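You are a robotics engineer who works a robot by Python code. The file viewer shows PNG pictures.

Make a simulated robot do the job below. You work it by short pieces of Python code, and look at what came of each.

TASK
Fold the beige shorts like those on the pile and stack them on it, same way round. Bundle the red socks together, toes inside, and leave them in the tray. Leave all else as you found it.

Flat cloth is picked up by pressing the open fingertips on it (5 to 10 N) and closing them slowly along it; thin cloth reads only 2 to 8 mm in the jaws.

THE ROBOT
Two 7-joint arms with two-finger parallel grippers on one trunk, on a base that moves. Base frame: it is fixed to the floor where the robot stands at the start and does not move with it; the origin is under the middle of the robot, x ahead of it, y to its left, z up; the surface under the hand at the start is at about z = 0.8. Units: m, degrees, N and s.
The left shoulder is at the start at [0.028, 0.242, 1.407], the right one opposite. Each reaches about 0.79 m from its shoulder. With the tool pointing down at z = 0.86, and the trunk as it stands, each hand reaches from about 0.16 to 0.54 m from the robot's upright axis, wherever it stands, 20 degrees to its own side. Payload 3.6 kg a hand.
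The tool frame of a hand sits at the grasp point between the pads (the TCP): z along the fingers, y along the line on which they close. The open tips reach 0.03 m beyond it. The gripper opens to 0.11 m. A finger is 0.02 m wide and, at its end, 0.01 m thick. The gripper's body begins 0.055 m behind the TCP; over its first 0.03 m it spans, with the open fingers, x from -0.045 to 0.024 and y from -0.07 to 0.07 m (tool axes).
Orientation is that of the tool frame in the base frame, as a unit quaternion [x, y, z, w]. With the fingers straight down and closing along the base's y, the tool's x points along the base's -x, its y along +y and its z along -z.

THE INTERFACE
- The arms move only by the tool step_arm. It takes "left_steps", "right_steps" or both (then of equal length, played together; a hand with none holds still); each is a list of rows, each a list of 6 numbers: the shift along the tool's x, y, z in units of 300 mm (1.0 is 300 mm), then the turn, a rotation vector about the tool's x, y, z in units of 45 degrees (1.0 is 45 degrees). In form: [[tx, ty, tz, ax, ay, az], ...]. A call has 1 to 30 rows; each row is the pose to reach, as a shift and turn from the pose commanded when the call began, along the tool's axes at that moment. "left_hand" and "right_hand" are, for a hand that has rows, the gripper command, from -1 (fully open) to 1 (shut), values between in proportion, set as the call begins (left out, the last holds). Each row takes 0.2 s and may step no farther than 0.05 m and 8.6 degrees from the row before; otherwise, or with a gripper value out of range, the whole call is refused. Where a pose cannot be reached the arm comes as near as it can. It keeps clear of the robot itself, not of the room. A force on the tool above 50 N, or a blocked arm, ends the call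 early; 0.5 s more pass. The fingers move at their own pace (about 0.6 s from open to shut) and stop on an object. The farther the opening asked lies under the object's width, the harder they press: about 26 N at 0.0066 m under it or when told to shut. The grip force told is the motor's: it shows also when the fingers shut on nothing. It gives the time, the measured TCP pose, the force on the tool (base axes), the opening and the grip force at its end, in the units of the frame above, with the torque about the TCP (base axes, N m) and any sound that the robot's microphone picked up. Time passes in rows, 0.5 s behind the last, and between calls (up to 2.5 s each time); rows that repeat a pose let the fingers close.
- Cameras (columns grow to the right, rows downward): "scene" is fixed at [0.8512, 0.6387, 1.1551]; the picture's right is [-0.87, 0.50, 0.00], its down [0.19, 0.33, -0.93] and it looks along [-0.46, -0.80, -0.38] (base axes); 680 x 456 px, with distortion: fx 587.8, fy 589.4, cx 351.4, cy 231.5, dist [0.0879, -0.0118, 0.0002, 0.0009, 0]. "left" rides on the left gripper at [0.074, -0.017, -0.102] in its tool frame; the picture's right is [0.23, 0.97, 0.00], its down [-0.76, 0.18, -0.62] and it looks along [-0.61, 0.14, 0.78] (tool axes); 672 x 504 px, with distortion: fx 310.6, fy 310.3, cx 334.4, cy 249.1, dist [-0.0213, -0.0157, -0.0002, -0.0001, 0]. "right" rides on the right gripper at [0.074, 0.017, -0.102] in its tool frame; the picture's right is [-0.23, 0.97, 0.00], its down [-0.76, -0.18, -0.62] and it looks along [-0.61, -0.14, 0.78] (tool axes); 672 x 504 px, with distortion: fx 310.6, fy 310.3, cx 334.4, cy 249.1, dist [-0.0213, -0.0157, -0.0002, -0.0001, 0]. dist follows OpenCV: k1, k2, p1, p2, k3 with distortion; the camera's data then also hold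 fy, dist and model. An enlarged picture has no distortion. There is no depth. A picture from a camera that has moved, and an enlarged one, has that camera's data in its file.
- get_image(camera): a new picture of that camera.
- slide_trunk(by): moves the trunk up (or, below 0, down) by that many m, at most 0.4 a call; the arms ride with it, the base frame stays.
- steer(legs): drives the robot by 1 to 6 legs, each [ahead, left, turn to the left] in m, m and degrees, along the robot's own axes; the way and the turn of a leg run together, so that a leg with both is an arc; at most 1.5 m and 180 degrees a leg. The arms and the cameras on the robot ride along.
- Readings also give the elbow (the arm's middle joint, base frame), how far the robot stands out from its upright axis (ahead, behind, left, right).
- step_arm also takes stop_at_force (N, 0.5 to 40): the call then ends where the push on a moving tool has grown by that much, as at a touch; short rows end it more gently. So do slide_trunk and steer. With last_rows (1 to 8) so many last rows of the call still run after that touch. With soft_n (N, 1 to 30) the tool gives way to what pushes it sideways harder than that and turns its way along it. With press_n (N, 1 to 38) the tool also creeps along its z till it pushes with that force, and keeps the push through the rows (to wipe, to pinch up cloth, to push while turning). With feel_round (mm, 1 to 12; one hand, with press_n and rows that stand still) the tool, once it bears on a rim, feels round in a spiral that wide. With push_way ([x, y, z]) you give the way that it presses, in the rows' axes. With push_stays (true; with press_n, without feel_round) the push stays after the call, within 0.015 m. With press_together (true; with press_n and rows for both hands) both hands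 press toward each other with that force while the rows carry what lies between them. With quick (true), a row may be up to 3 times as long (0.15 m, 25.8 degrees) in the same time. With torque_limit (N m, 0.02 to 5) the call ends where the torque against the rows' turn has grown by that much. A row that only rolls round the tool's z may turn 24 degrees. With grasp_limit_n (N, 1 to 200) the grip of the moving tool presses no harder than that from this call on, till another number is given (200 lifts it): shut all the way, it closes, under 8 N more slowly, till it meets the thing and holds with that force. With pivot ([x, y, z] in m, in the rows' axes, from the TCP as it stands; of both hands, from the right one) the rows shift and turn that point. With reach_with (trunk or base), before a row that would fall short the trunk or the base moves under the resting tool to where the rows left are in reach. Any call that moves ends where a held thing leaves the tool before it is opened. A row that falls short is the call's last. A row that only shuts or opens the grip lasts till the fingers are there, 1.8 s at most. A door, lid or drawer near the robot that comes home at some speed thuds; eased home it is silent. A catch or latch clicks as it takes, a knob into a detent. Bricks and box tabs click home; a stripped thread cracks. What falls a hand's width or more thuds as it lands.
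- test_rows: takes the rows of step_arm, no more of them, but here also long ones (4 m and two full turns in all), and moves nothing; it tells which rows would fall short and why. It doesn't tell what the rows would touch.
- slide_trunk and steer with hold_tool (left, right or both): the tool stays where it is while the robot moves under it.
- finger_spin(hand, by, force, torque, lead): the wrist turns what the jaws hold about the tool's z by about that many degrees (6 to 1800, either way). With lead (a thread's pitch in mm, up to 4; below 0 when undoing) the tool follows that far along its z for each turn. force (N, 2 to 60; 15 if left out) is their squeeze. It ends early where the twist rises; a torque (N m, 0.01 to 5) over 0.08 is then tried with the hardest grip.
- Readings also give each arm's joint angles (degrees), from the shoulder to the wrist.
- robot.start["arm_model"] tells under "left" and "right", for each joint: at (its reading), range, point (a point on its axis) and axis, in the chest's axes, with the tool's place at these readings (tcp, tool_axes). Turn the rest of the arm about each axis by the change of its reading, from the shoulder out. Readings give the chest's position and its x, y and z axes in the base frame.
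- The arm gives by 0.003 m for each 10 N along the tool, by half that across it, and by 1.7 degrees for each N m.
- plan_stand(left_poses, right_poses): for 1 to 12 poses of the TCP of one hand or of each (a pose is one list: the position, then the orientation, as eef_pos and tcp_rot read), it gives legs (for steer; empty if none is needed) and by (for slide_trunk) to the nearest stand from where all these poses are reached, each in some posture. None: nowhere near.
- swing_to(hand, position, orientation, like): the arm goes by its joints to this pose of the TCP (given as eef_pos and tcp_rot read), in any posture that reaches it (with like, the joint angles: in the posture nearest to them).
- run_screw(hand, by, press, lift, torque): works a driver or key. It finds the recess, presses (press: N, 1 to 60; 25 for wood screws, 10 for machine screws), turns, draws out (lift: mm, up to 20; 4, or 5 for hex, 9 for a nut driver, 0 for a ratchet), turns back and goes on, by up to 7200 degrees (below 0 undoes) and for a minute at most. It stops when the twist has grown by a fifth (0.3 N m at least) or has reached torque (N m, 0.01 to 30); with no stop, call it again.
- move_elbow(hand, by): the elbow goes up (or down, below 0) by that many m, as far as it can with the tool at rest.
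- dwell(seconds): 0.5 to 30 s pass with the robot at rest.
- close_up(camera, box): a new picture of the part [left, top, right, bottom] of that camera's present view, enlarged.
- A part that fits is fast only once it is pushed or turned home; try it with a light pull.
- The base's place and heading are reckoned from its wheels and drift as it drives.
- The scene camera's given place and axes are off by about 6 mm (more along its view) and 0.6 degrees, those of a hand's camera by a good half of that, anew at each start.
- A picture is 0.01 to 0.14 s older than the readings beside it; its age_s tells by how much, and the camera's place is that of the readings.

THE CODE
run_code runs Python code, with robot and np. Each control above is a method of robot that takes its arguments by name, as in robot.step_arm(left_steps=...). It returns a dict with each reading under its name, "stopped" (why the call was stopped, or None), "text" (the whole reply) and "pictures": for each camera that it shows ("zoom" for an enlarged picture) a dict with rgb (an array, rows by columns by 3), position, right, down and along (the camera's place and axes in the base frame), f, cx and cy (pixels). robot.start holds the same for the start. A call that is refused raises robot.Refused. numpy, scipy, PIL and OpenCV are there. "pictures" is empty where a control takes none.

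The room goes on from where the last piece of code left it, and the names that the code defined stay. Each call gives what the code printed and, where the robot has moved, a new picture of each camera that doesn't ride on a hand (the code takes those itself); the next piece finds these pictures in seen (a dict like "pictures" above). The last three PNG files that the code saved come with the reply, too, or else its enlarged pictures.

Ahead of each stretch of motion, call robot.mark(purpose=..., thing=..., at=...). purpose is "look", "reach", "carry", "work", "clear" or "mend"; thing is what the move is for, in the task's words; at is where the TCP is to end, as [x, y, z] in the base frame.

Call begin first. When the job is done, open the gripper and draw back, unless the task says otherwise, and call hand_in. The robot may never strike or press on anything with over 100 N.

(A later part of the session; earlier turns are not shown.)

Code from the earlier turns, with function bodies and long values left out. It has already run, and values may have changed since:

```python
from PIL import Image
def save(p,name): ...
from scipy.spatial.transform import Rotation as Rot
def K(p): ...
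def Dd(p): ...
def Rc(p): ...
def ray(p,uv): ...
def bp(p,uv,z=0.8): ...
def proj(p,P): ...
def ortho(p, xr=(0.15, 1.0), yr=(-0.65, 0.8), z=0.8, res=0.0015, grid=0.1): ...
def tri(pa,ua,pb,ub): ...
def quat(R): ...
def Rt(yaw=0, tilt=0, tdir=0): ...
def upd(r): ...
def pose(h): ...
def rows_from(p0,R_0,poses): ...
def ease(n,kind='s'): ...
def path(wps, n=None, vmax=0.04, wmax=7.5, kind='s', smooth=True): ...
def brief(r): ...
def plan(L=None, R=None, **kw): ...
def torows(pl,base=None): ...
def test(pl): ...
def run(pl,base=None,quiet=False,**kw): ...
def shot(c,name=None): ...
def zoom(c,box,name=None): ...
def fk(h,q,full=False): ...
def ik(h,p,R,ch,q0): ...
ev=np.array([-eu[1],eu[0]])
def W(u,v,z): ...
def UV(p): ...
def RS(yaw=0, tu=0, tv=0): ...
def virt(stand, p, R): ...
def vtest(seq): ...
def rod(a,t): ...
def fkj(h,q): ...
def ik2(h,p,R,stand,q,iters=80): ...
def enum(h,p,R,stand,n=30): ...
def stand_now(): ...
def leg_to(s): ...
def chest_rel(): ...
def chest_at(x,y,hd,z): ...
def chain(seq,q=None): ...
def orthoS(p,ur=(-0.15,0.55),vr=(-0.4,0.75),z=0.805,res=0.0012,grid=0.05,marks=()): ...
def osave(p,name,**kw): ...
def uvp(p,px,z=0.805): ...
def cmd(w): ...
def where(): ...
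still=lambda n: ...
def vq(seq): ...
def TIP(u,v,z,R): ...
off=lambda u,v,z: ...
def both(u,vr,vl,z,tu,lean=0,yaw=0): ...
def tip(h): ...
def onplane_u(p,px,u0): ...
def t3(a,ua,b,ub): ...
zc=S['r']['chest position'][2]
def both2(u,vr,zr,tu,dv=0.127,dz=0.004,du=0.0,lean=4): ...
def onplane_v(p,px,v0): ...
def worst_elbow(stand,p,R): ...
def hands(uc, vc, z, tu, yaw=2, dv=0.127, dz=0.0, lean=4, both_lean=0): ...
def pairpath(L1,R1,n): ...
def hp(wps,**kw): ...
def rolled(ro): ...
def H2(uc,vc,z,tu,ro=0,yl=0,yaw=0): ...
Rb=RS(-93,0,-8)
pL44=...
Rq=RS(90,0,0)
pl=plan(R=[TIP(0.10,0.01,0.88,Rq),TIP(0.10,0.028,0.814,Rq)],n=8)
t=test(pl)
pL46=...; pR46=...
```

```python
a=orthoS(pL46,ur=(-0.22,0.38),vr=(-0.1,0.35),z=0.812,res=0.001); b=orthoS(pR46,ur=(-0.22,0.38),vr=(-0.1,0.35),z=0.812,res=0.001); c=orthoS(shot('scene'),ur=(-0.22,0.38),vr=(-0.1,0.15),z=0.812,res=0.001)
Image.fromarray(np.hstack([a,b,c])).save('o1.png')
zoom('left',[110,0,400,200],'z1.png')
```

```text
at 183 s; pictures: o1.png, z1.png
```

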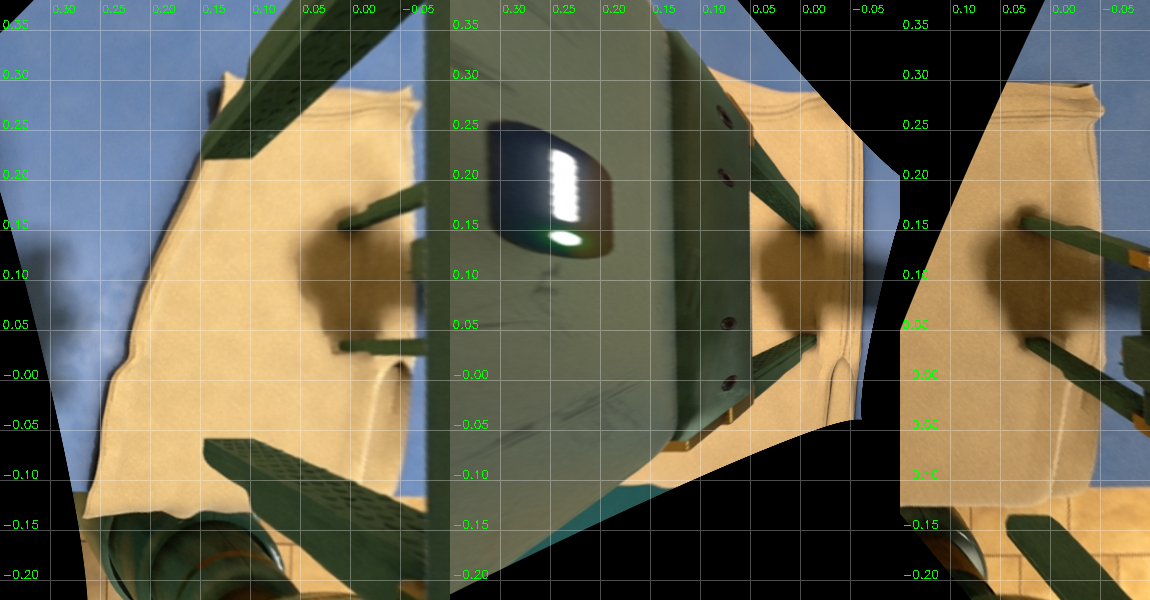

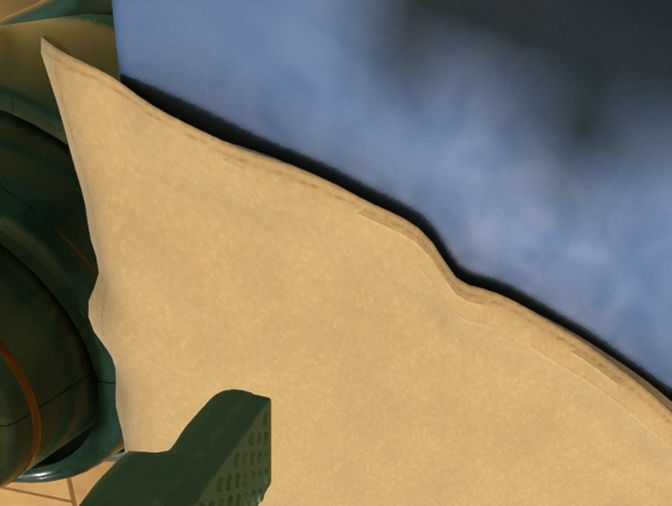

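```python
pl=plan(R=[TIP(0.09,0.0,0.835,Rq),TIP(-0.015,0.03,0.84,Rq),TIP(-0.032,0.035,0.813,Rq)],n=8)
t=test(pl)
if 'every row' in t['text']:
    r=run(pl,quiet=True)
    r=upd(robot.step_arm(right_steps=still(6),press_n=4)); print(r['right_contact_force'],r['right_wrist_torque'],tip('right'))
    p,R=pose('right'); Rn=Rot.from_euler('z',-4,degrees=True).as_matrix()@R
    pl={'right':path([(p,R),(p+off(0,-0.019,0),Rn)],n=7)}; pl['right']+=[pl['right'][-1]]
    r=run(pl,press_n=3)
    pl=plan(R=[TIP(-0.032,0.015,0.86,Rq),TIP(-0.03,-0.03,0.96,RS(90,10,0))],n=6)
    r=run(pl,quiet=True)
    pL47=shot('left','l.png'); pR47=shot('right','r.png')
    a=orthoS(pL47,ur=(-0.22,0.38),vr=(-0.1,0.35),z=0.812,res=0.001); b=orthoS(pR47,ur=(-0.22,0.38),vr=(-0.1,0.35),z=0.812,res=0.001)
    Image.fromarray(np.hstack([a,b])).save('o1.png')
```

```text
every row is in reach
[0.1, -0.2, 2.7] [0.01, -0.04, -0.02] [-0.03136425  0.03509542  0.80770024]
{'clock': 187.8, 'stopped': None, 'robot x, y, heading': [0.1533, 0.3033, -6.7], 'chest position': [0.2084, 0.2956, 1.1891]}
left pos [0.5696, 0.4667, 1.0306] F [-0.1, 0.1, -0.1] w 0.1096 g 0.0 q [89.8, 54.6, -72.9, 126.9, 135.0, -122.2, 24.5] el [0.4851, 0.7461, 1.165]
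right pos [0.4624, 0.2532, 0.8372] F [0.7, 2.1, 3.9] w 0.11 g 0.0 q [76.8, 14.9, -101.7, 116.3, 95.4, -102.2, 50.6] el [0.4759, -0.033, 1.0682]
right err mm [-0.3  0.6 -0.5] deg 0.3
at 190 s; pictures: scene, l.png, r.png, o1.png
```

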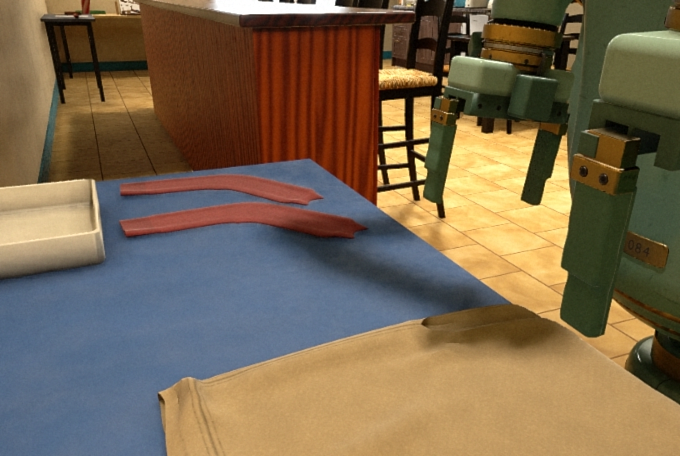

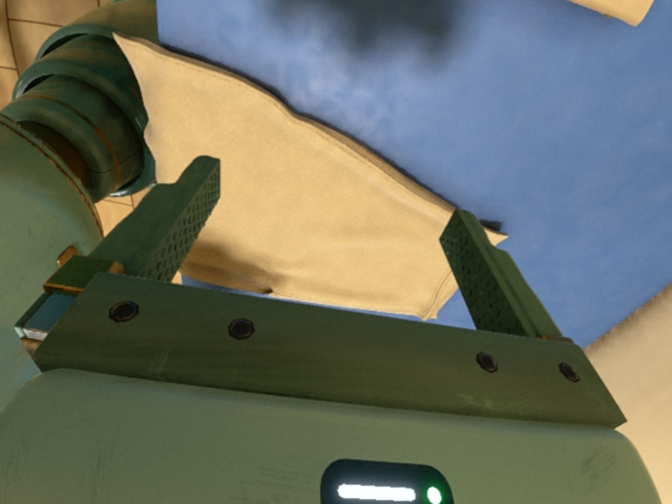

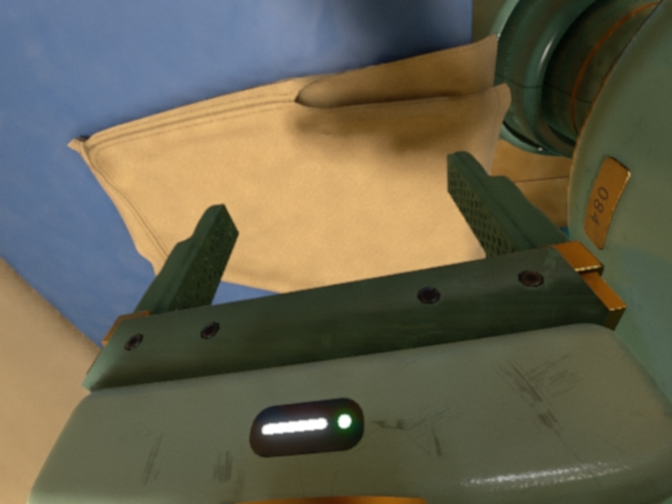

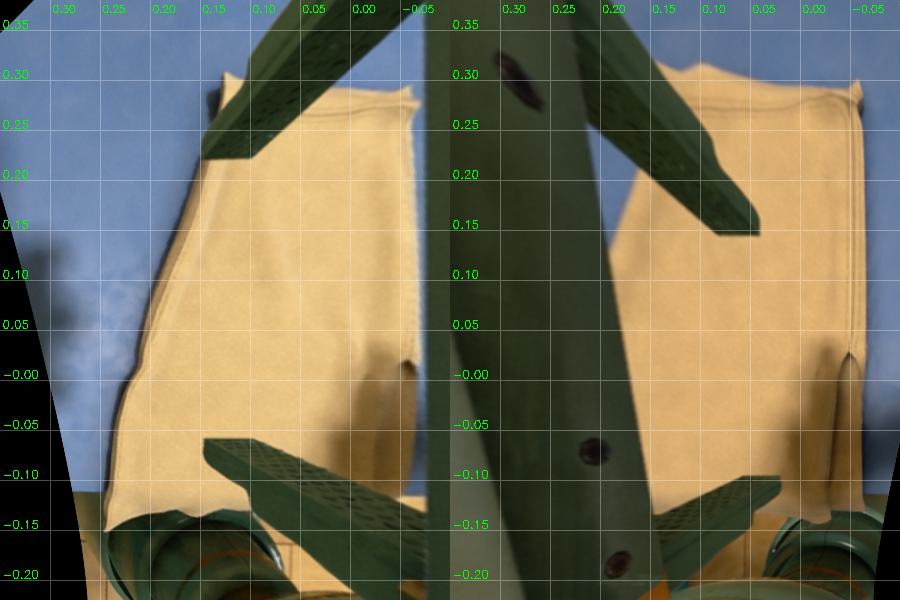

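```python
print('table edge',uvp(pR47,[(471,5),(472,35)],0.8).tolist(),uvp(pL47,[(157,3),(158,40)],0.8).tolist())
def HH(u,z,tu,vl=0.198,vr=-0.015,ul=0.0,lean=0,yaw=0):
    return TIP(u+ul,vl,z,RS(-90+yaw,tu,-lean)),TIP(u,vr,z,RS(90+yaw,tu,lean))
for u0 in [-0.66,-0.70]:
    Hs=(u0,0.09,0,zc); Hs2=(u0+0.245,0.09,0,zc)
    seq=[(Hs,)+HH(-0.25,0.93,35),(Hs,)+HH(-0.21,0.82,75),(Hs,)+HH(-0.19,0.795,90),(Hs,)+HH(-0.125,0.795,90),(Hs,)+HH(-0.12,0.84,60),(Hs,)+HH(-0.10,0.89,20),(Hs2,)+HH(0.145,0.89,20),(Hs2,)+HH(0.205,0.825,0),(Hs2,)+HH(0.24,0.825,8)]
    print(u0,[l[:200] for l in vq(seq).split('\n')])
chain(seq)
```

```text
table edge [[-0.1154, -0.0844], [-0.1162, -0.0654]] [[-0.1157, 0.2742], [-0.1172, 0.2453]]
-0.66 ['every row is in reach']
-0.7 ['left hand would fall short: row 8, 9 (row 8: the arm is stretched; short by 0.008 m and 2.0 degrees; the last pose is in reach with the trunk moved by -0.15 m; with reach_with the robot looks for a pl', 'right hand would fall short: row 8, 9 (row 8: the arm is stretched; short by 0.009 m and 2.0 degrees; the last pose is in reach with the trunk moved by -0.15 m; with reach_with the robot looks for a p']
1 | l [88, 35, -97, 133, 78, -113, 47] e0/0 d0.29 el[-0.36, 0.49, 1.13] | r [90, 34, -98, 133, 78, -112, 48] e0/0 d0.29 el[-0.35, -0.3, 1.14]
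2 | l [42, 32, -90, 110, -13, -97, 38] e0/0 d0.39 el[-0.47, 0.47, 0.95] | r [42, 32, -90, 109, -13, -97, 38] e0/0 d0.39 el[-0.47, -0.29, 0.95]
3 | l [31, 26, -82, 90, -43, -86, 46] e0/0 d0.47 el[-0.51, 0.44, 0.92] | r [32, 25, -82, 90, -43, -87, 46] e0/0 d0.47 el[-0.51, -0.26, 0.92]
4 | l [35, 21, -76, 79, -46, -75, 45] e0/0 d0.50 el[-0.48, 0.42, 0.92] | r [35, 21, -76, 79, -46, -75, 45] e0/0 d0.50 el[-0.48, -0.24, 0.92]
5 | l [40, 26, -62, 104, 8, -82, 4] e0/0 d0.42 el[-0.46, 0.44, 0.94] | r [40, 25, -62, 104, 8, -82, 4] e0/0 d0.42 el[-0.46, -0.26, 0.94]
6 | l [72, 22, -68, 86, 82, -106, 0] e0/0 d0.48 el[-0.35, 0.43, 1.06] | r [72, 22, -68, 86, 82, -107, 0] e0/0 d0.48 el[-0.35, -0.24, 1.06]
7 | l [78, 24, -77, 86, 85, -100, 1] e0/0 d0.48 el[-0.1, 0.43, 1.09] | r [78, 24, -77, 86, 85, -100, 1] e0/0 d0.48 el[-0.1, -0.25, 1.09]
8 | l [83, -11, -47, 5, 69, -93, -48] e12/2 d0.60 el[-0.08, 0.25, 1.13] | r [83, -11, -46, 5, 68, -93, -47] e13/2 d0.60 el[-0.08, -0.07, 1.13]
9 | l [81, -10, -43, 9, 60, -85, -49] e16/2 d0.60 el[-0.08, 0.26, 1.12] | r [81, -9, -46, 11, 63, -83, -49] e11/3 d0.60 el[-0.08, -0.08, 1.11]
at 190 s; pictures: scene
```

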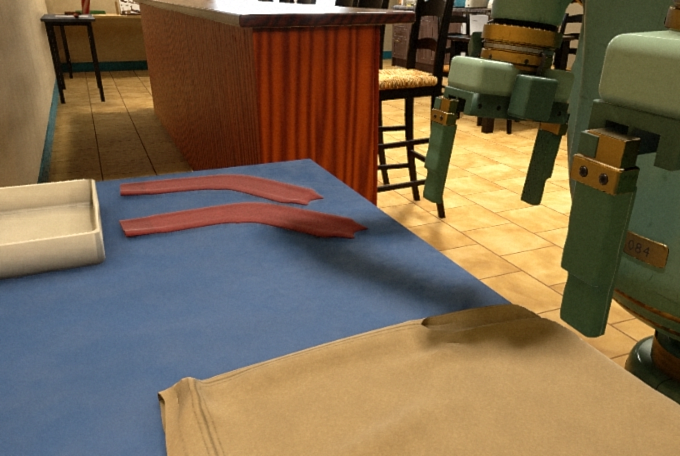

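```python
robot.mark(purpose='reach',thing='both overhanging hem corners of the beige shorts',at=W(-0.16,0.198,0.80).tolist())
Hs=(-0.65,0.09,0,zc)
r=upd(robot.steer(legs=[leg_to(Hs)])); print(stand_now(),tip('left'),tip('right'))
w=[HH(-0.235,0.90,45),HH(-0.20,0.795,90)]
pl=plan(L=[x[0] for x in w],R=[x[1] for x in w]); print(len(pl['left']))
t=test(pl)
if 'every row' in t['text']:
    r=run(pl,left_hand=-1,right_hand=-1); print(tip('left'),tip('right'))
    pL48=shot('left','l.png'); pR48=shot('right','r.png')
```

```text
(np.float64(-0.6486722261930048), np.float64(0.0892418789908148), 0.0, 1.1885) [-0.25786957  0.29817445  0.99993083] [-0.33781917  0.0278594   0.95892628]
16
every row is in reach
{'clock': 195.4, 'stopped': None, 'robot x, y, heading': [-0.142, 0.395, -6.5], 'chest position': [-0.0915, 0.3884, 1.189]}
left pos [0.2856, 0.4561, 0.7952] F [-0.1, 0.7, 0.3] w 0.1096 g 0.1 q [53.5, 22.9, -121.6, 96.9, -3.9, -128.4, 78.2] el [0.1651, 0.7011, 0.966]
right pos [0.2619, 0.2442, 0.7956] F [0.3, 0.4, 0.7] w 0.11 g 0.1 q [57.3, 19.4, -126.8, 96.5, 4.6, -133.7, 84.5] el [0.1051, 0.0399, 0.9752]
left err mm [-0.3  0.3  0.2] deg 0.3
right err mm [0.1 0.1 0.6] deg 0.2
[-0.20032927  0.19825266  0.795348  ] [-0.19988893 -0.01481993  0.7955967 ]
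at 195 s; pictures: scene, l.png, r.png
```

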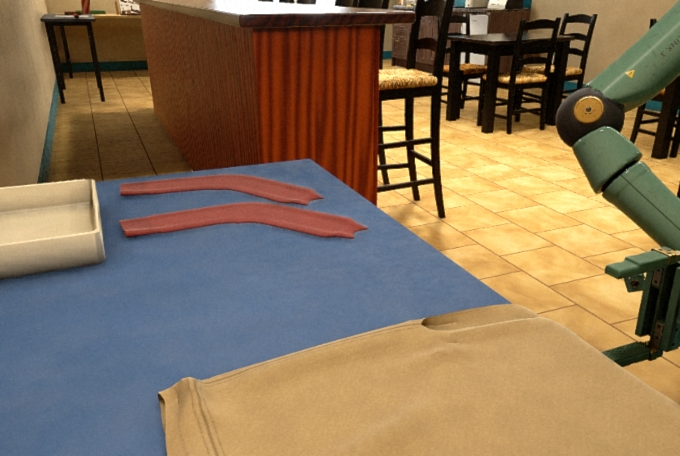

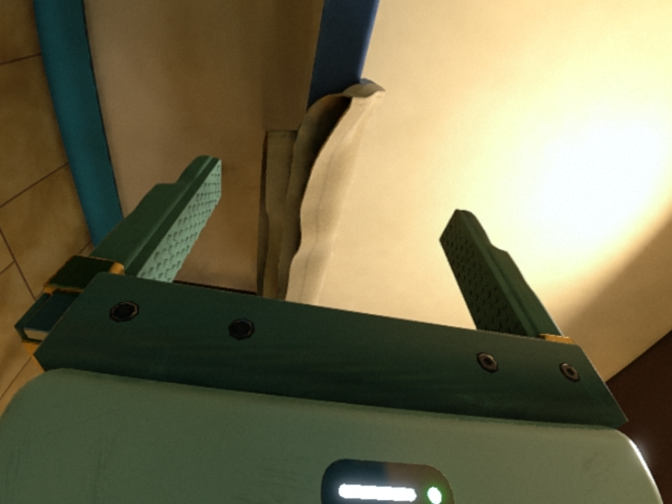

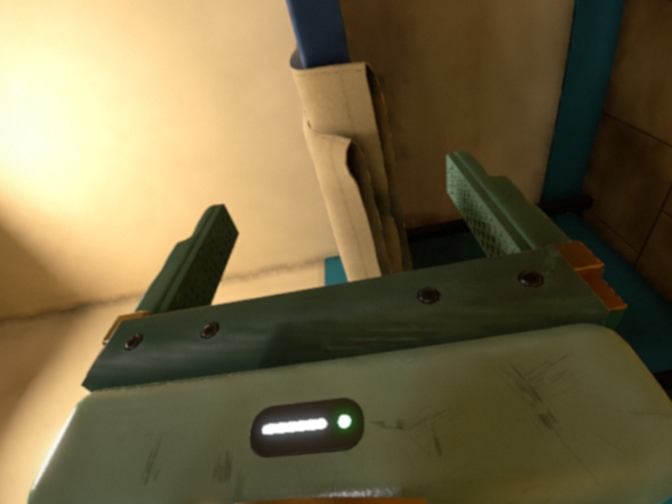

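```python
za=zoom('left',[230,50,430,200],'z1.png'); zb=zoom('right',[260,30,440,180],'z2.png')
print('table face',onplane_u(pL48,[(375,10),(361,80),(325,10),(309,100)],-0.117).tolist(),onplane_u(pR48,[(290,10),(303,62),(341,10),(349,58)],-0.117).tolist())
for u0 in [-0.12,-0.13,-0.14]:
    print(u0,'lower outer',onplane_u(pL48,[(266,131),(298,131)],u0).tolist(),'lower inner',onplane_u(pR48,[(365,63),(369,66)],u0).tolist())
print('top outer',t3(pL48,(384,91),pL47,(113,33)))
print('top inner',t3(pR48,(353,140),pR47,(509,86)),'lower inner',t3(pR48,(365,63),pR47,(492,38)))
```

```text
table face [[-0.117, 0.276, 0.801], [-0.117, 0.239, 0.803], [-0.117, 0.269, 0.774], [-0.117, 0.221, 0.774]] [[-0.117, -0.092, 0.804], [-0.117, -0.066, 0.804], [-0.117, -0.086, 0.776], [-0.117, -0.062, 0.777]]
-0.12 lower outer [[-0.12, 0.196, 0.749], [-0.12, 0.2, 0.77]] lower inner [[-0.12, -0.057, 0.768], [-0.12, -0.055, 0.766]]
-0.13 lower outer [[-0.13, 0.199, 0.75], [-0.13, 0.204, 0.77]] lower inner [[-0.13, -0.059, 0.769], [-0.13, -0.057, 0.767]]
-0.14 lower outer [[-0.14, 0.203, 0.752], [-0.14, 0.207, 0.771]] lower inner [[-0.14, -0.06, 0.769], [-0.14, -0.058, 0.767]]
top outer ([-0.152, 0.244, 0.812], np.float64(0.0035))
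top inner ([-0.148, -0.022, 0.784], np.float64(0.0035)) lower inner ([-0.136, -0.058, 0.769], np.float64(0.0036))
at 195 s; pictures: z1.png, z2.png
```

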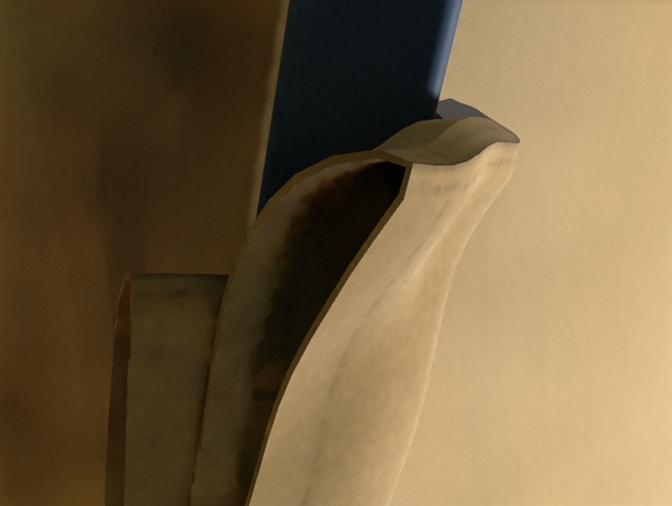

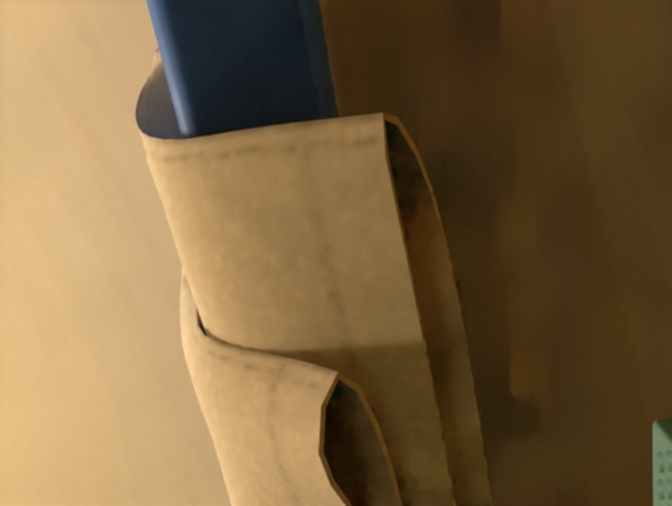

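```python
def RP(h,pitch,lean=33):
    base=RS(-90,0,-lean) if h=='left' else RS(90,0,lean)
    return Rot.from_rotvec(-np.r_[ev,0]*np.radians(pitch)).as_matrix()@base
def LT(h,u,v,z,pitch,w,lean=33):
    R=RP(h,pitch,lean); n=R[:,1]*np.sign(R[2,1])
    t=W(u,v,z)+n*w/2
    return (t-0.03*R[:,2],R)
VL,VR=0.18,0.0
def SC(u,z,pitch,w): return LT('left',u,VL,z,pitch,w),LT('right',u,VR,z,pitch,w)
def TP(u,z,pitch,ul=0): return TIP(u+ul,VL,z,RP('left',pitch)),TIP(u,VR,z,RP('right',pitch))
Hs=stand_now(); Hs2=(Hs[0]+0.245,)+Hs[1:]
seq=[(Hs,)+SC(-0.16,0.728,103,0.08),(Hs,)+SC(-0.112,0.738,103,0.08),(Hs,)+SC(-0.15,0.775,103,0.08),(Hs,)+SC(-0.128,0.797,103,0.08),(Hs,)+TP(-0.128,0.80,103),(Hs,)+TP(-0.12,0.84,60),(Hs,)+TP(-0.10,0.89,20),(Hs2,)+TP(0.145,0.89,20),(Hs2,)+TP(0.205,0.825,-5),(Hs2,)+TP(0.24,0.825,0)]
print([l[:200] for l in vq(seq).split('\n')])
```

```text
['every row is in reach']
at 195 s; pictures: scene
```

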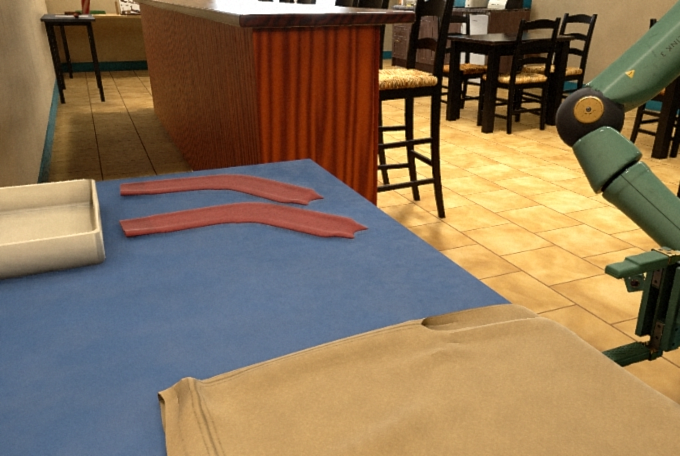

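```python
w=[SC(-0.165,0.727,100,0.095),SC(-0.113,0.736,103,0.095)]
pl=plan(L=[x[0] for x in w],R=[x[1] for x in w],vmax=0.025); print(len(pl['left']))
t=test(pl)
if 'every row' in t['text']:
    r=run(pl,left_hand=cmd(0.095),right_hand=cmd(0.095),stop_at_force=8); print(tip('left'),tip('right'))
    pL49=shot('left','l.png'); pR49=shot('right','r.png')
```

```text
9
every row is in reach
{'clock': 200.4, 'stopped': None, 'robot x, y, heading': [-0.142, 0.395, -6.5], 'chest position': [-0.0913, 0.3884, 1.1886]}
left pos [0.3655, 0.4445, 0.7769] F [0.0, -0.2, -0.2] w 0.0948 g 0.0 q [59.7, 25.1, -127.0, 71.5, -52.8, -90.3, 85.7] el [0.184, 0.7109, 0.989]
right pos [0.3427, 0.2338, 0.7764] F [0.0, 0.1, 0.7] w 0.0952 g 0.2 q [61.4, 23.0, -130.5, 70.9, -48.9, -92.7, 86.8] el [0.1111, 0.0191, 0.9929]
left err mm [-1.5 -0.4  0.3] deg 0.4
right err mm [-0.2  0.3 -0.2] deg 0.4
[-0.12508614  0.17946259  0.78238267] [-1.23870311e-01  2.34650875e-04  7.81854450e-01]
at 200 s; pictures: scene, l.png, r.png
```

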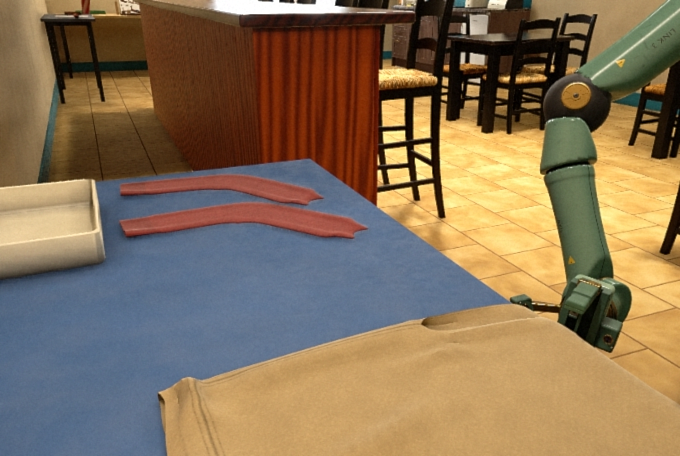

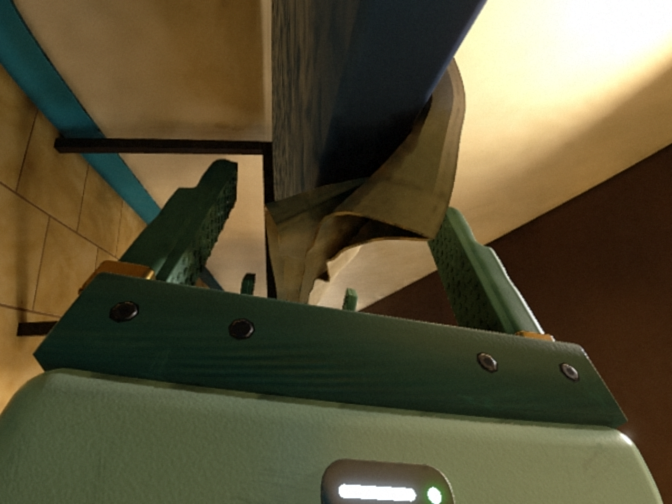

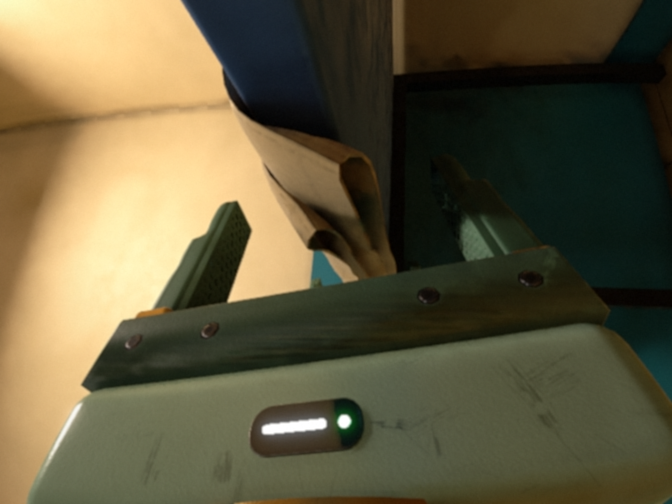

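```python
print('lower outer',t3(pL49,(266,206),pL48,(266,131)))
print('lower inner',t3(pR49,(352,157),pR48,(366,63)))
print('top inner',t3(pR49,(318,232),pR48,(352,139)))
print('top outer',t3(pL49,(434,239),pL48,(384,92)),t3(pL49,(434,239),pL48,(352,99)))
for h,p in (('left',pL49),('right',pR49)):
    pp,R=pose(h); n=R[:,1]*np.sign(R[2,1]); t=pp+0.03*R[:,2]
    print(h,proj(p,[t-n*0.0475,t+n*0.0475]).round())
```

```text
lower outer ([-0.138, 0.202, 0.751], np.float64(0.0014))
lower inner ([-0.139, -0.06, 0.767], np.float64(0.0034))
top inner ([-0.149, -0.024, 0.783], np.float64(0.0014))
top outer ([-0.166, 0.241, 0.803], np.float64(0.0152)) ([-0.165, 0.238, 0.796], np.float64(0.0007))
left [[235. 181.]
 [425. 220.]]
right [[437. 182.]
 [245. 220.]]
at 200 s; pictures: none, as the robot has not moved
```

```python
robot.mark(purpose='work',thing='grip the hems of the beige shorts',at=W(-0.15,0.196,0.797).tolist())
w=[SC(-0.119,0.752,103,0.095),SC(-0.134,0.766,103,0.095),SC(-0.139,0.776,103,0.095)]
pl=plan(L=[x[0] for x in w],R=[x[1] for x in w],n=6)
r=run(pl,quiet=True); print(r['left_contact_force'],r['right_contact_force'])
w=[SC(-0.132,0.792,100,0.045)]
pl=plan(L=[x[0] for x in w],R=[x[1] for x in w],n=4)
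r=run(pl,left_hand=cmd(0.045),right_hand=cmd(0.045),grasp_limit_n=7); print(tip('left'),tip('right'))
pL50=shot('left','l.png'); pR50=shot('right','r.png')
```

```text
[0.1, 0.1, -0.2] [0.0, 0.6, 0.4]
{'clock': 203.5, 'stopped': None, 'robot x, y, heading': [-0.142, 0.395, -6.5], 'chest position': [-0.0913, 0.388, 1.1885]}
left pos [0.3544, 0.4456, 0.8095] F [-0.2, 0.2, 0.1] w 0.0745 g 0.1 q [63.1, 31.5, -124.8, 85.5, -53.4, -85.4, 76.9] el [0.1879, 0.743, 1.0108]
right pos [0.3302, 0.2349, 0.8093] F [0.0, 0.1, 0.7] w 0.0741 g 0.0 q [62.9, 30.8, -124.5, 85.0, -53.5, -85.2, 76.9] el [0.1011, -0.018, 1.0101]
left err mm [-0.2 -0.7 -0.3] deg 0.2
right err mm [-0.3 -0.1 -0.5] deg 0.2
[-0.13604491  0.1792377   0.81379785] [-1.36248875e-01 -3.64375196e-05  8.13763032e-01]
at 204 s; pictures: scene, l.png, r.png
```

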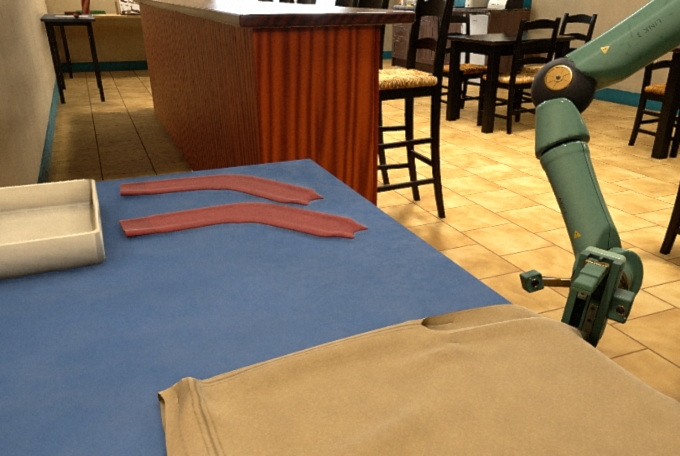

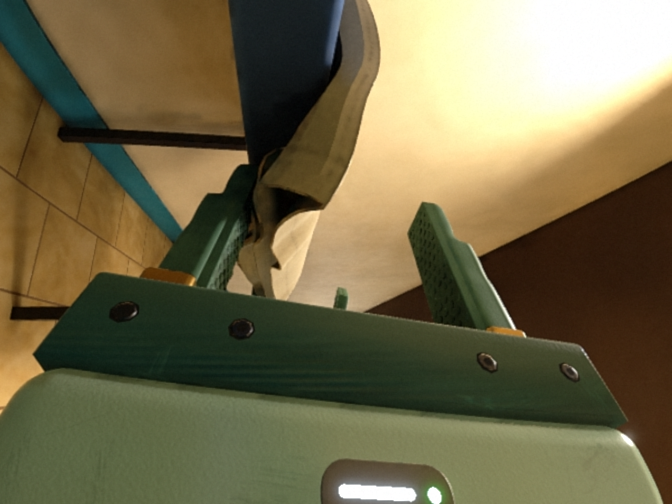

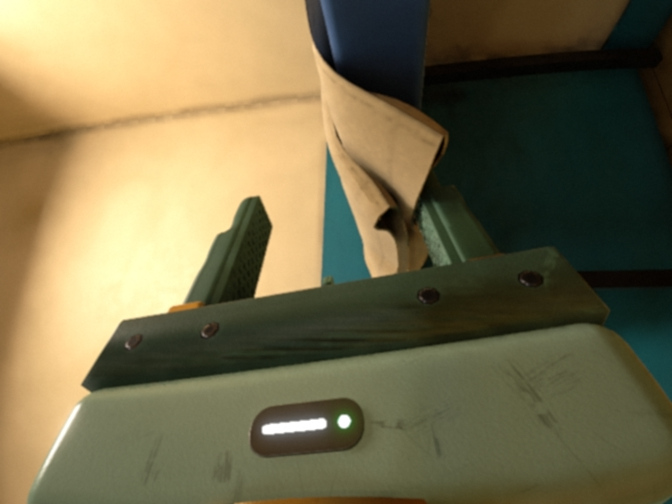

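```python
r=upd(robot.get_image(camera='left')); pL51=r['pictures']['left']; pR51=shot('right')
print(r.get('left_gripper_width'))
zoom('left',[210,60,450,310],'z1.png'); zoom('right',[250,50,490,300],'z2.png')
```

```text
None
at 206 s; pictures: z1.png, z2.png
```

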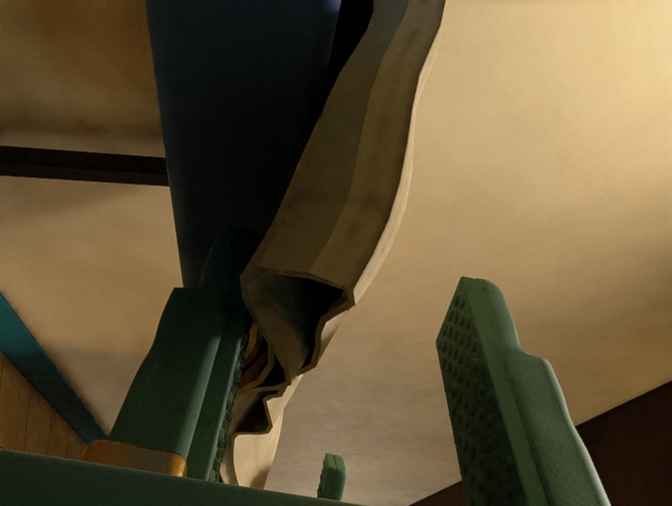

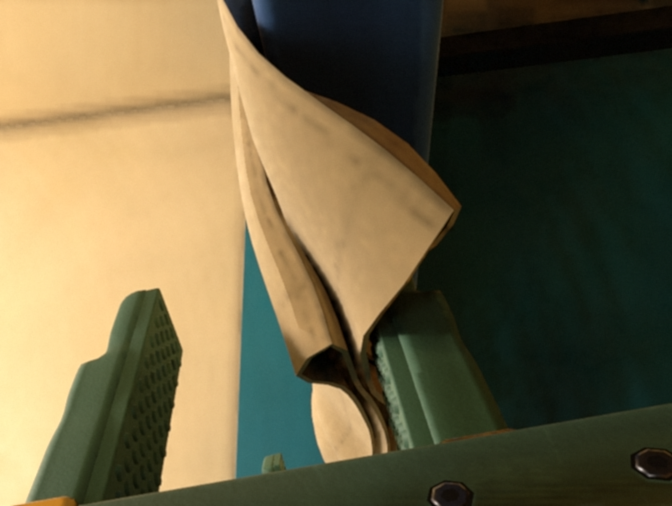

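```python
w=[TP(-0.129,0.807,97)]
pl=plan(L=[x[0] for x in w],R=[x[1] for x in w],n=3)
for h in pl: pl[h]+=[pl[h][-1]]*4
r=run(pl,left_hand=1,right_hand=1,grasp_limit_n=20); print(tip('left'),tip('right'))
pL52=shot('left','l.png'); pR52=shot('right','r.png')
```

```text
{'clock': 207.6, 'stopped': None, 'robot x, y, heading': [-0.142, 0.395, -6.5], 'chest position': [-0.0911, 0.388, 1.1885]}
left pos [0.3615, 0.4455, 0.8044] F [-0.4, -0.4, 0.4] w 0.0047 g 25.4 q [63.5, 31.5, -124.5, 85.1, -52.7, -82.5, 77.4] el [0.19, 0.7421, 1.0129]
right pos [0.3378, 0.234, 0.8041] F [0.1, 0.7, 0.7] w 0.0047 g 25.3 q [63.8, 30.8, -124.6, 84.9, -52.7, -81.7, 77.0] el [0.1039, -0.0181, 1.0131]
left err mm [ 0.3 -0.   0.5] deg 0.3
right err mm [ 0.6 -0.2  0.2] deg 0.2
[-0.12870921  0.18009674  0.80757709] [-1.28396357e-01 -5.62422972e-05  8.07190683e-01]
at 208 s; pictures: scene, l.png, r.png
```

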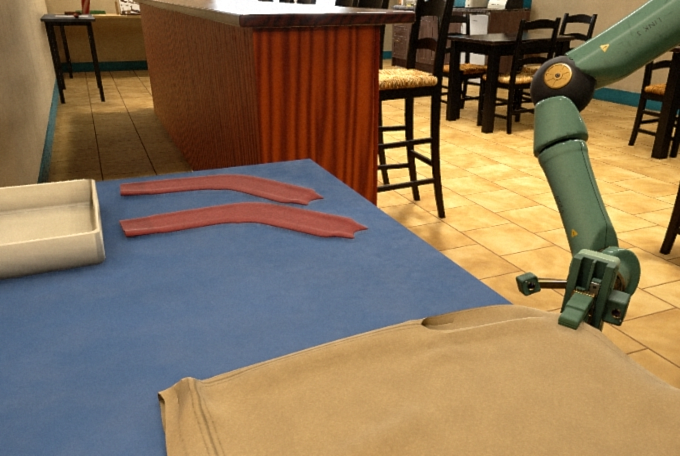

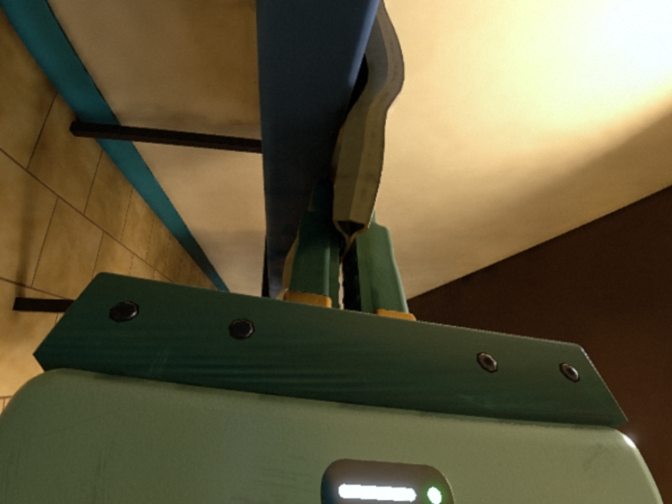

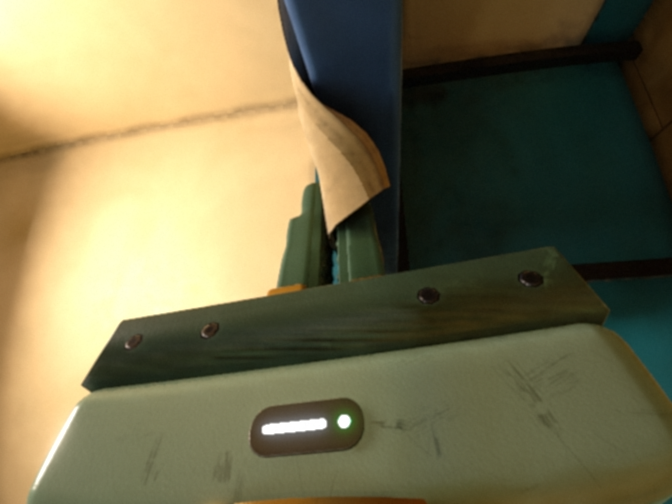

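```python
robot.mark(purpose='work',thing='fold the legs of the beige shorts over the waist',at=W(0.19,0.196,0.85).tolist())
w=[TP(-0.124,0.84,70),TP(-0.113,0.868,40),TP(-0.10,0.882,12)]
pl=plan(L=[x[0] for x in w],R=[x[1] for x in w]); print(len(pl['left']))
t=test(pl)
if 'every row' in t['text']:
    r=run(pl); print(tip('left'),tip('right'))
    pL53=shot('left','l.png'); pR53=shot('right','r.png')
```

```text
15
every row is in reach
{'clock': 213.7, 'stopped': None, 'robot x, y, heading': [-0.142, 0.395, -6.5], 'chest position': [-0.0908, 0.3881, 1.1883]}
left pos [0.4104, 0.4404, 0.9068] F [0.0, -0.1, -0.5] w 0.0047 g 25.1 q [89.7, 40.2, -99.8, 92.8, 110.5, -49.4, -34.5] el [0.228, 0.775, 1.142]
right pos [0.3865, 0.2286, 0.9065] F [0.6, 0.2, -0.1] w 0.0047 g 25.4 q [93.3, 38.5, -105.2, 92.2, 112.8, -45.8, -35.8] el [0.1381, -0.0548, 1.155]
left err mm [0.7 0.4 0.2] deg 0.2
right err mm [ 0.9 -0.1 -0.1] deg 0.3
[-0.0993926   0.18048079  0.88218122] [-9.91897294e-02  1.67908298e-05  8.81864135e-01]
at 214 s; pictures: scene, l.png, r.png
```

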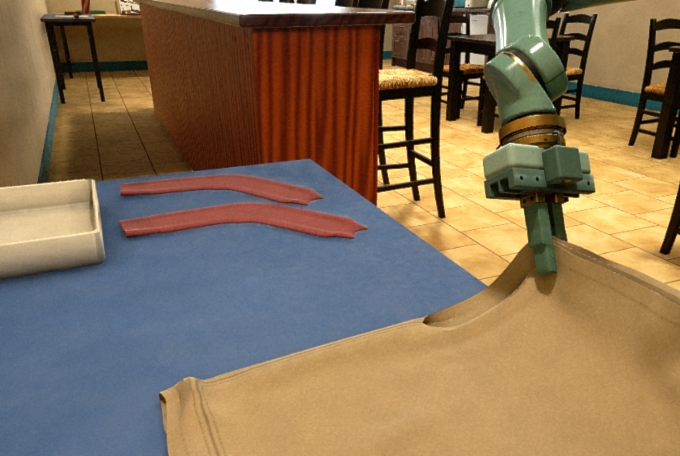

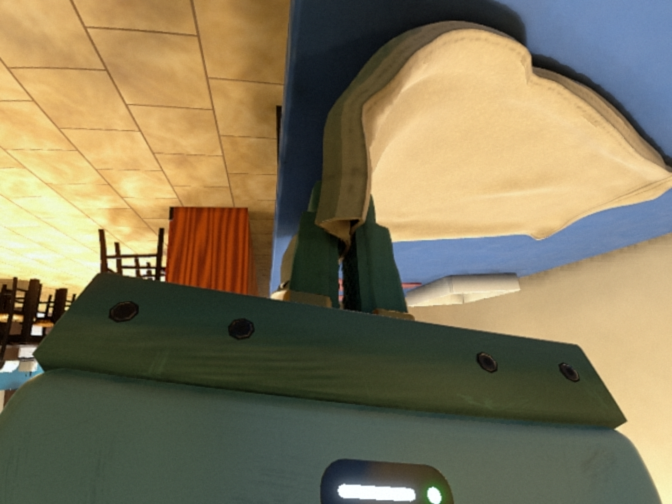

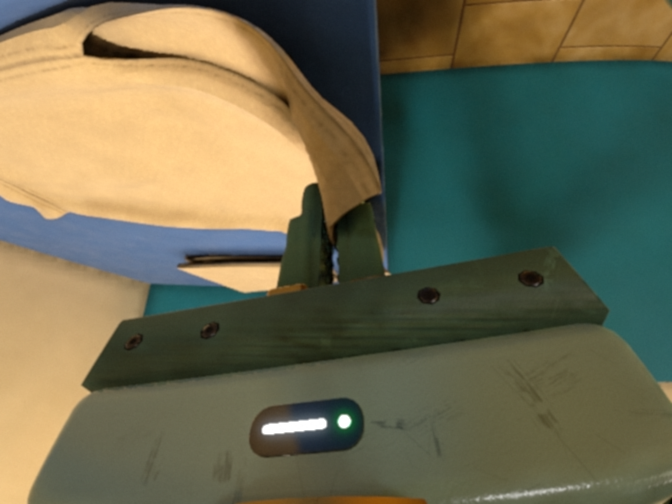

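```python
s0=stand_now(); lg=leg_to((s0[0]+0.232,s0[1],s0[2],zc))
r=upd(robot.steer(legs=[lg])); brief(r); print(stand_now(),tip('left'),tip('right'))
pL54=shot('left','l.png'); pR54=shot('right','r.png')
```

```text
{'clock': 218.0, 'stopped': None, 'robot x, y, heading': [0.0848, 0.3643, -6.6], 'chest position': [0.1403, 0.3613, 1.1882]}
left pos [0.6409, 0.4136, 0.9068] F [-0.6, 0.2, -0.3] w 0.0047 g 25.0 q [89.6, 40.2, -99.8, 92.9, 110.2, -49.4, -34.3] el [0.4598, 0.7482, 1.142]
right pos [0.6177, 0.2021, 0.9069] F [-0.2, 0.1, 0.1] w 0.0047 g 25.2 q [93.4, 38.4, -105.2, 92.3, 112.6, -45.8, -35.6] el [0.3701, -0.082, 1.1551]
(np.float64(-0.41944604159923254), np.float64(0.08435963600404431), -0.09999999999999964, 1.1882) [0.13273926 0.17995236 0.88219411] [ 1.33568969e-01 -1.73405510e-04  8.82251620e-01]
at 218 s; pictures: scene, l.png, r.png
```

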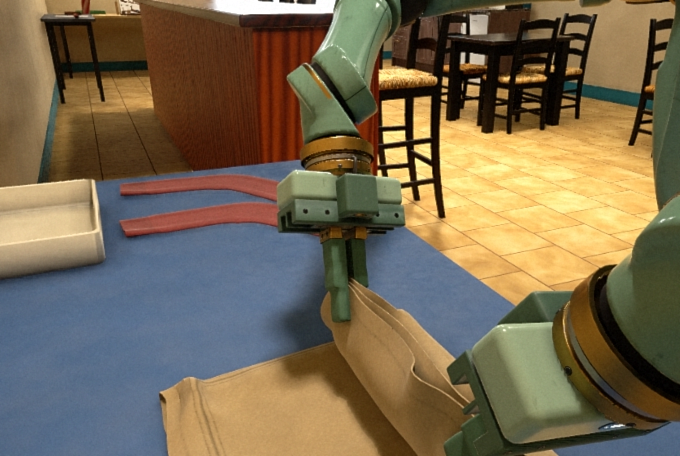

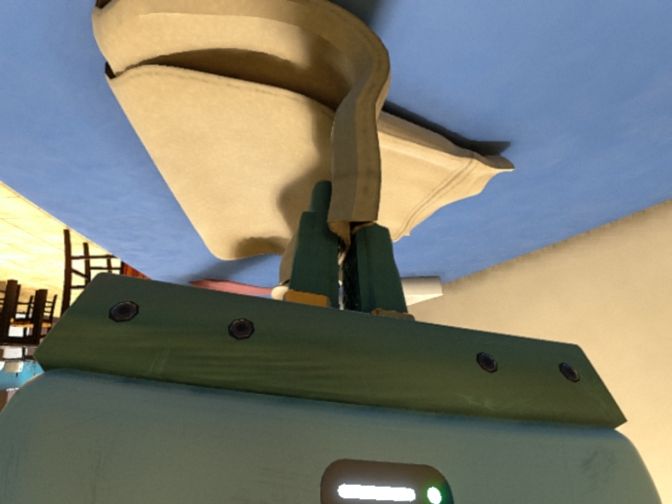

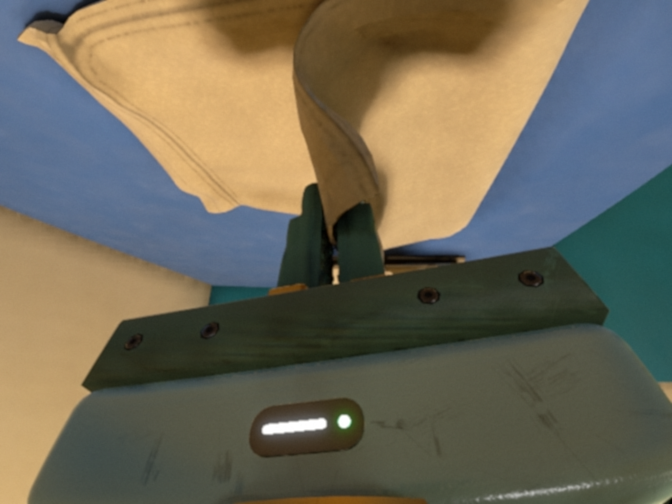

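```python
print('fold L',uvp(pL54,[(95,15),(108,80),(160,170),(205,245)],0.815).tolist())
print('fold R',uvp(pR54,[(586,5),(530,110),(472,220)],0.815).tolist())
print('waist R',uvp(pR54,[(18,40),(100,105),(190,195),(208,212)],0.812).tolist(),'waist L',uvp(pL54,[(514,167),(497,175),(410,236)],0.812).tolist())
print(t3(pL54,(514,167),pR54,(210,212)),t3(pL54,(409,236),pR54,(18,40)))
```

```text
fold L [[0.0327, 0.2124], [0.0235, 0.1776], [0.0226, 0.0932], [0.0209, -0.0857]]
fold R [[0.0295, -0.0357], [0.0305, 0.0248], [0.0288, 0.1849]]
waist R [[0.2993, -0.0587], [0.296, -0.0058], [0.3182, 0.123], [0.3246, 0.1664]] waist L [[0.315, 0.1107], [0.3084, 0.0964], [0.2964, -0.0705]]
([0.295, 0.131, 0.827], np.float64(0.0035)) ([0.291, -0.062, 0.816], np.float64(0.0025))
at 218 s; pictures: none, as the robot has not moved
```

```python
w=[TP(0.162,0.86,2),TP(0.186,0.831,-8)]
pl=plan(L=[x[0] for x in w],R=[x[1] for x in w],n=6)
w2=[TP(0.215,0.833,3),TP(0.255,0.838,16),TP(0.262,0.87,20)]
w3=(TIP(0.15,0.22,0.98,RS(-90,4,-8)),TIP(0.15,-0.05,0.98,RS(90,4,8)))
pl2={'left':path([pl['left'][-1]]+[x[0] for x in w2]+[w3[0]],n=16),'right':path([pl['right'][-1]]+[x[1] for x in w2]+[w3[1]],n=16)}
t=test({h:pl[h]+pl2[h] for h in pl})
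if 'every row' in t['text']:
    r=run(pl); print(tip('left'),tip('right'))
    pL55=shot('left'); pR55=shot('right','r0.png')
    robot.mark(purpose='clear',thing='the hems of the beige shorts',at=W(0.15,0.22,1.01).tolist())
    r=run(pl2,left_hand=cmd(0.035),right_hand=cmd(0.035)); print(tip('left'),tip('right'))
    pL56=shot('left','l.png'); pR56=shot('right','r.png')
```

```text
every row is in reach
{'clock': 220.4, 'stopped': None, 'robot x, y, heading': [0.0847, 0.3644, -6.6], 'chest position': [0.1405, 0.3613, 1.1881]}
left pos [0.7036, 0.4072, 0.8561] F [-0.7, -0.6, 0.5] w 0.0051 g 25.3 q [82.1, 17.1, -92.3, 41.4, 143.5, -81.5, -50.7] el [0.487, 0.6291, 1.0979]
right pos [0.6784, 0.1952, 0.8554] F [-0.5, 0.2, 0.9] w 0.0047 g 25.7 q [83.2, 16.1, -95.9, 41.0, 146.5, -79.9, -51.6] el [0.419, 0.0259, 1.1022]
left err mm [1.1 0.6 0.2] deg 0.3
right err mm [-0.  -0.1 -0.5] deg 0.3
[0.18711645 0.18073735 0.83114332] [ 1.86104222e-01 -4.37546174e-05  8.30515497e-01]
{'clock': 224.3, 'stopped': None, 'robot x, y, heading': [0.0847, 0.3644, -6.6], 'chest position': [0.1401, 0.3611, 1.1893]}
left pos [0.6654, 0.4392, 1.01] F [0.2, 0.0, 0.0] w 0.0347 g 0.0 q [111.4, 29.1, -108.1, 83.6, 129.2, -84.6, -14.2] el [0.4808, 0.6931, 1.242]
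right pos [0.6334, 0.1624, 1.0103] F [0.1, -0.1, 0.2] w 0.0347 g 0.1 q [110.7, 29.6, -106.9, 83.6, 128.9, -85.7, -14.4] el [0.3949, -0.0429, 1.2388]
left err mm [1.1 0.2 0.4] deg 0.2
right err mm [ 0.6 -0.   0.7] deg 0.3
[0.15096202 0.22038444 0.98035286] [ 0.15049309 -0.05008134  0.98064374]
at 224 s; pictures: scene, r0.png, l.png, r.png
```

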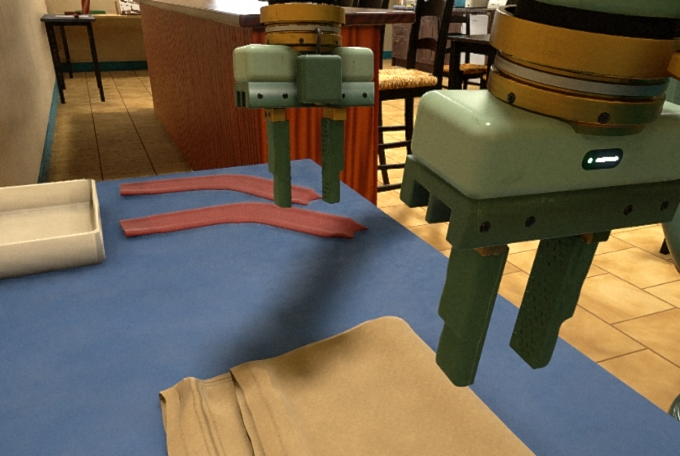

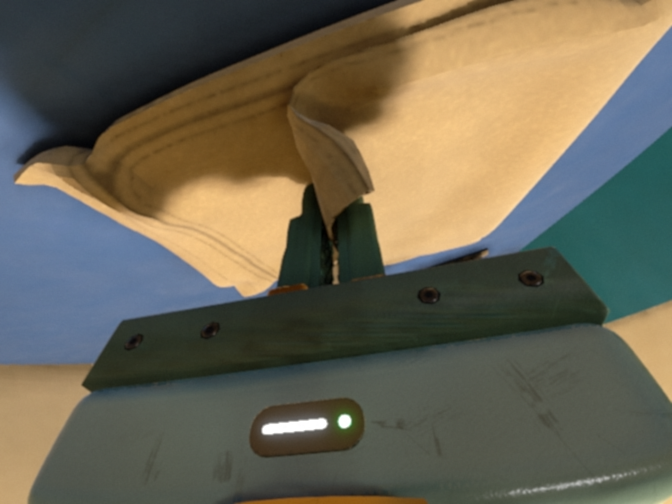

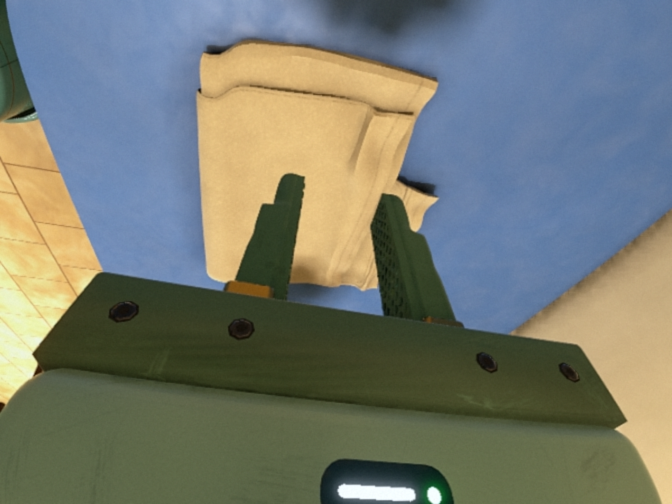

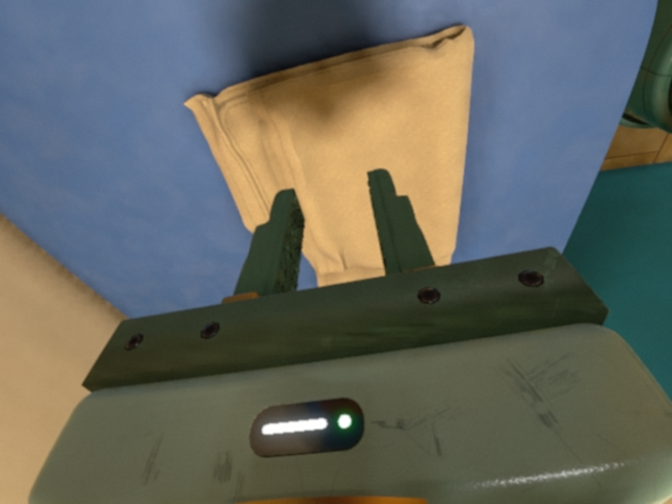

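```python
a=orthoS(pL56,ur=(-0.05,0.38),vr=(-0.12,0.3),z=0.818,res=0.0008); b=orthoS(pR56,ur=(-0.05,0.38),vr=(-0.12,0.3),z=0.818,res=0.0008)
Image.fromarray(np.hstack([a,b])).save('o1.png')
zoom('left',[180,25,460,235],'z1.png'); zoom('right',[170,10,490,250],'z2.png')
```

```text
at 224 s; pictures: o1.png, z1.png, z2.png
```

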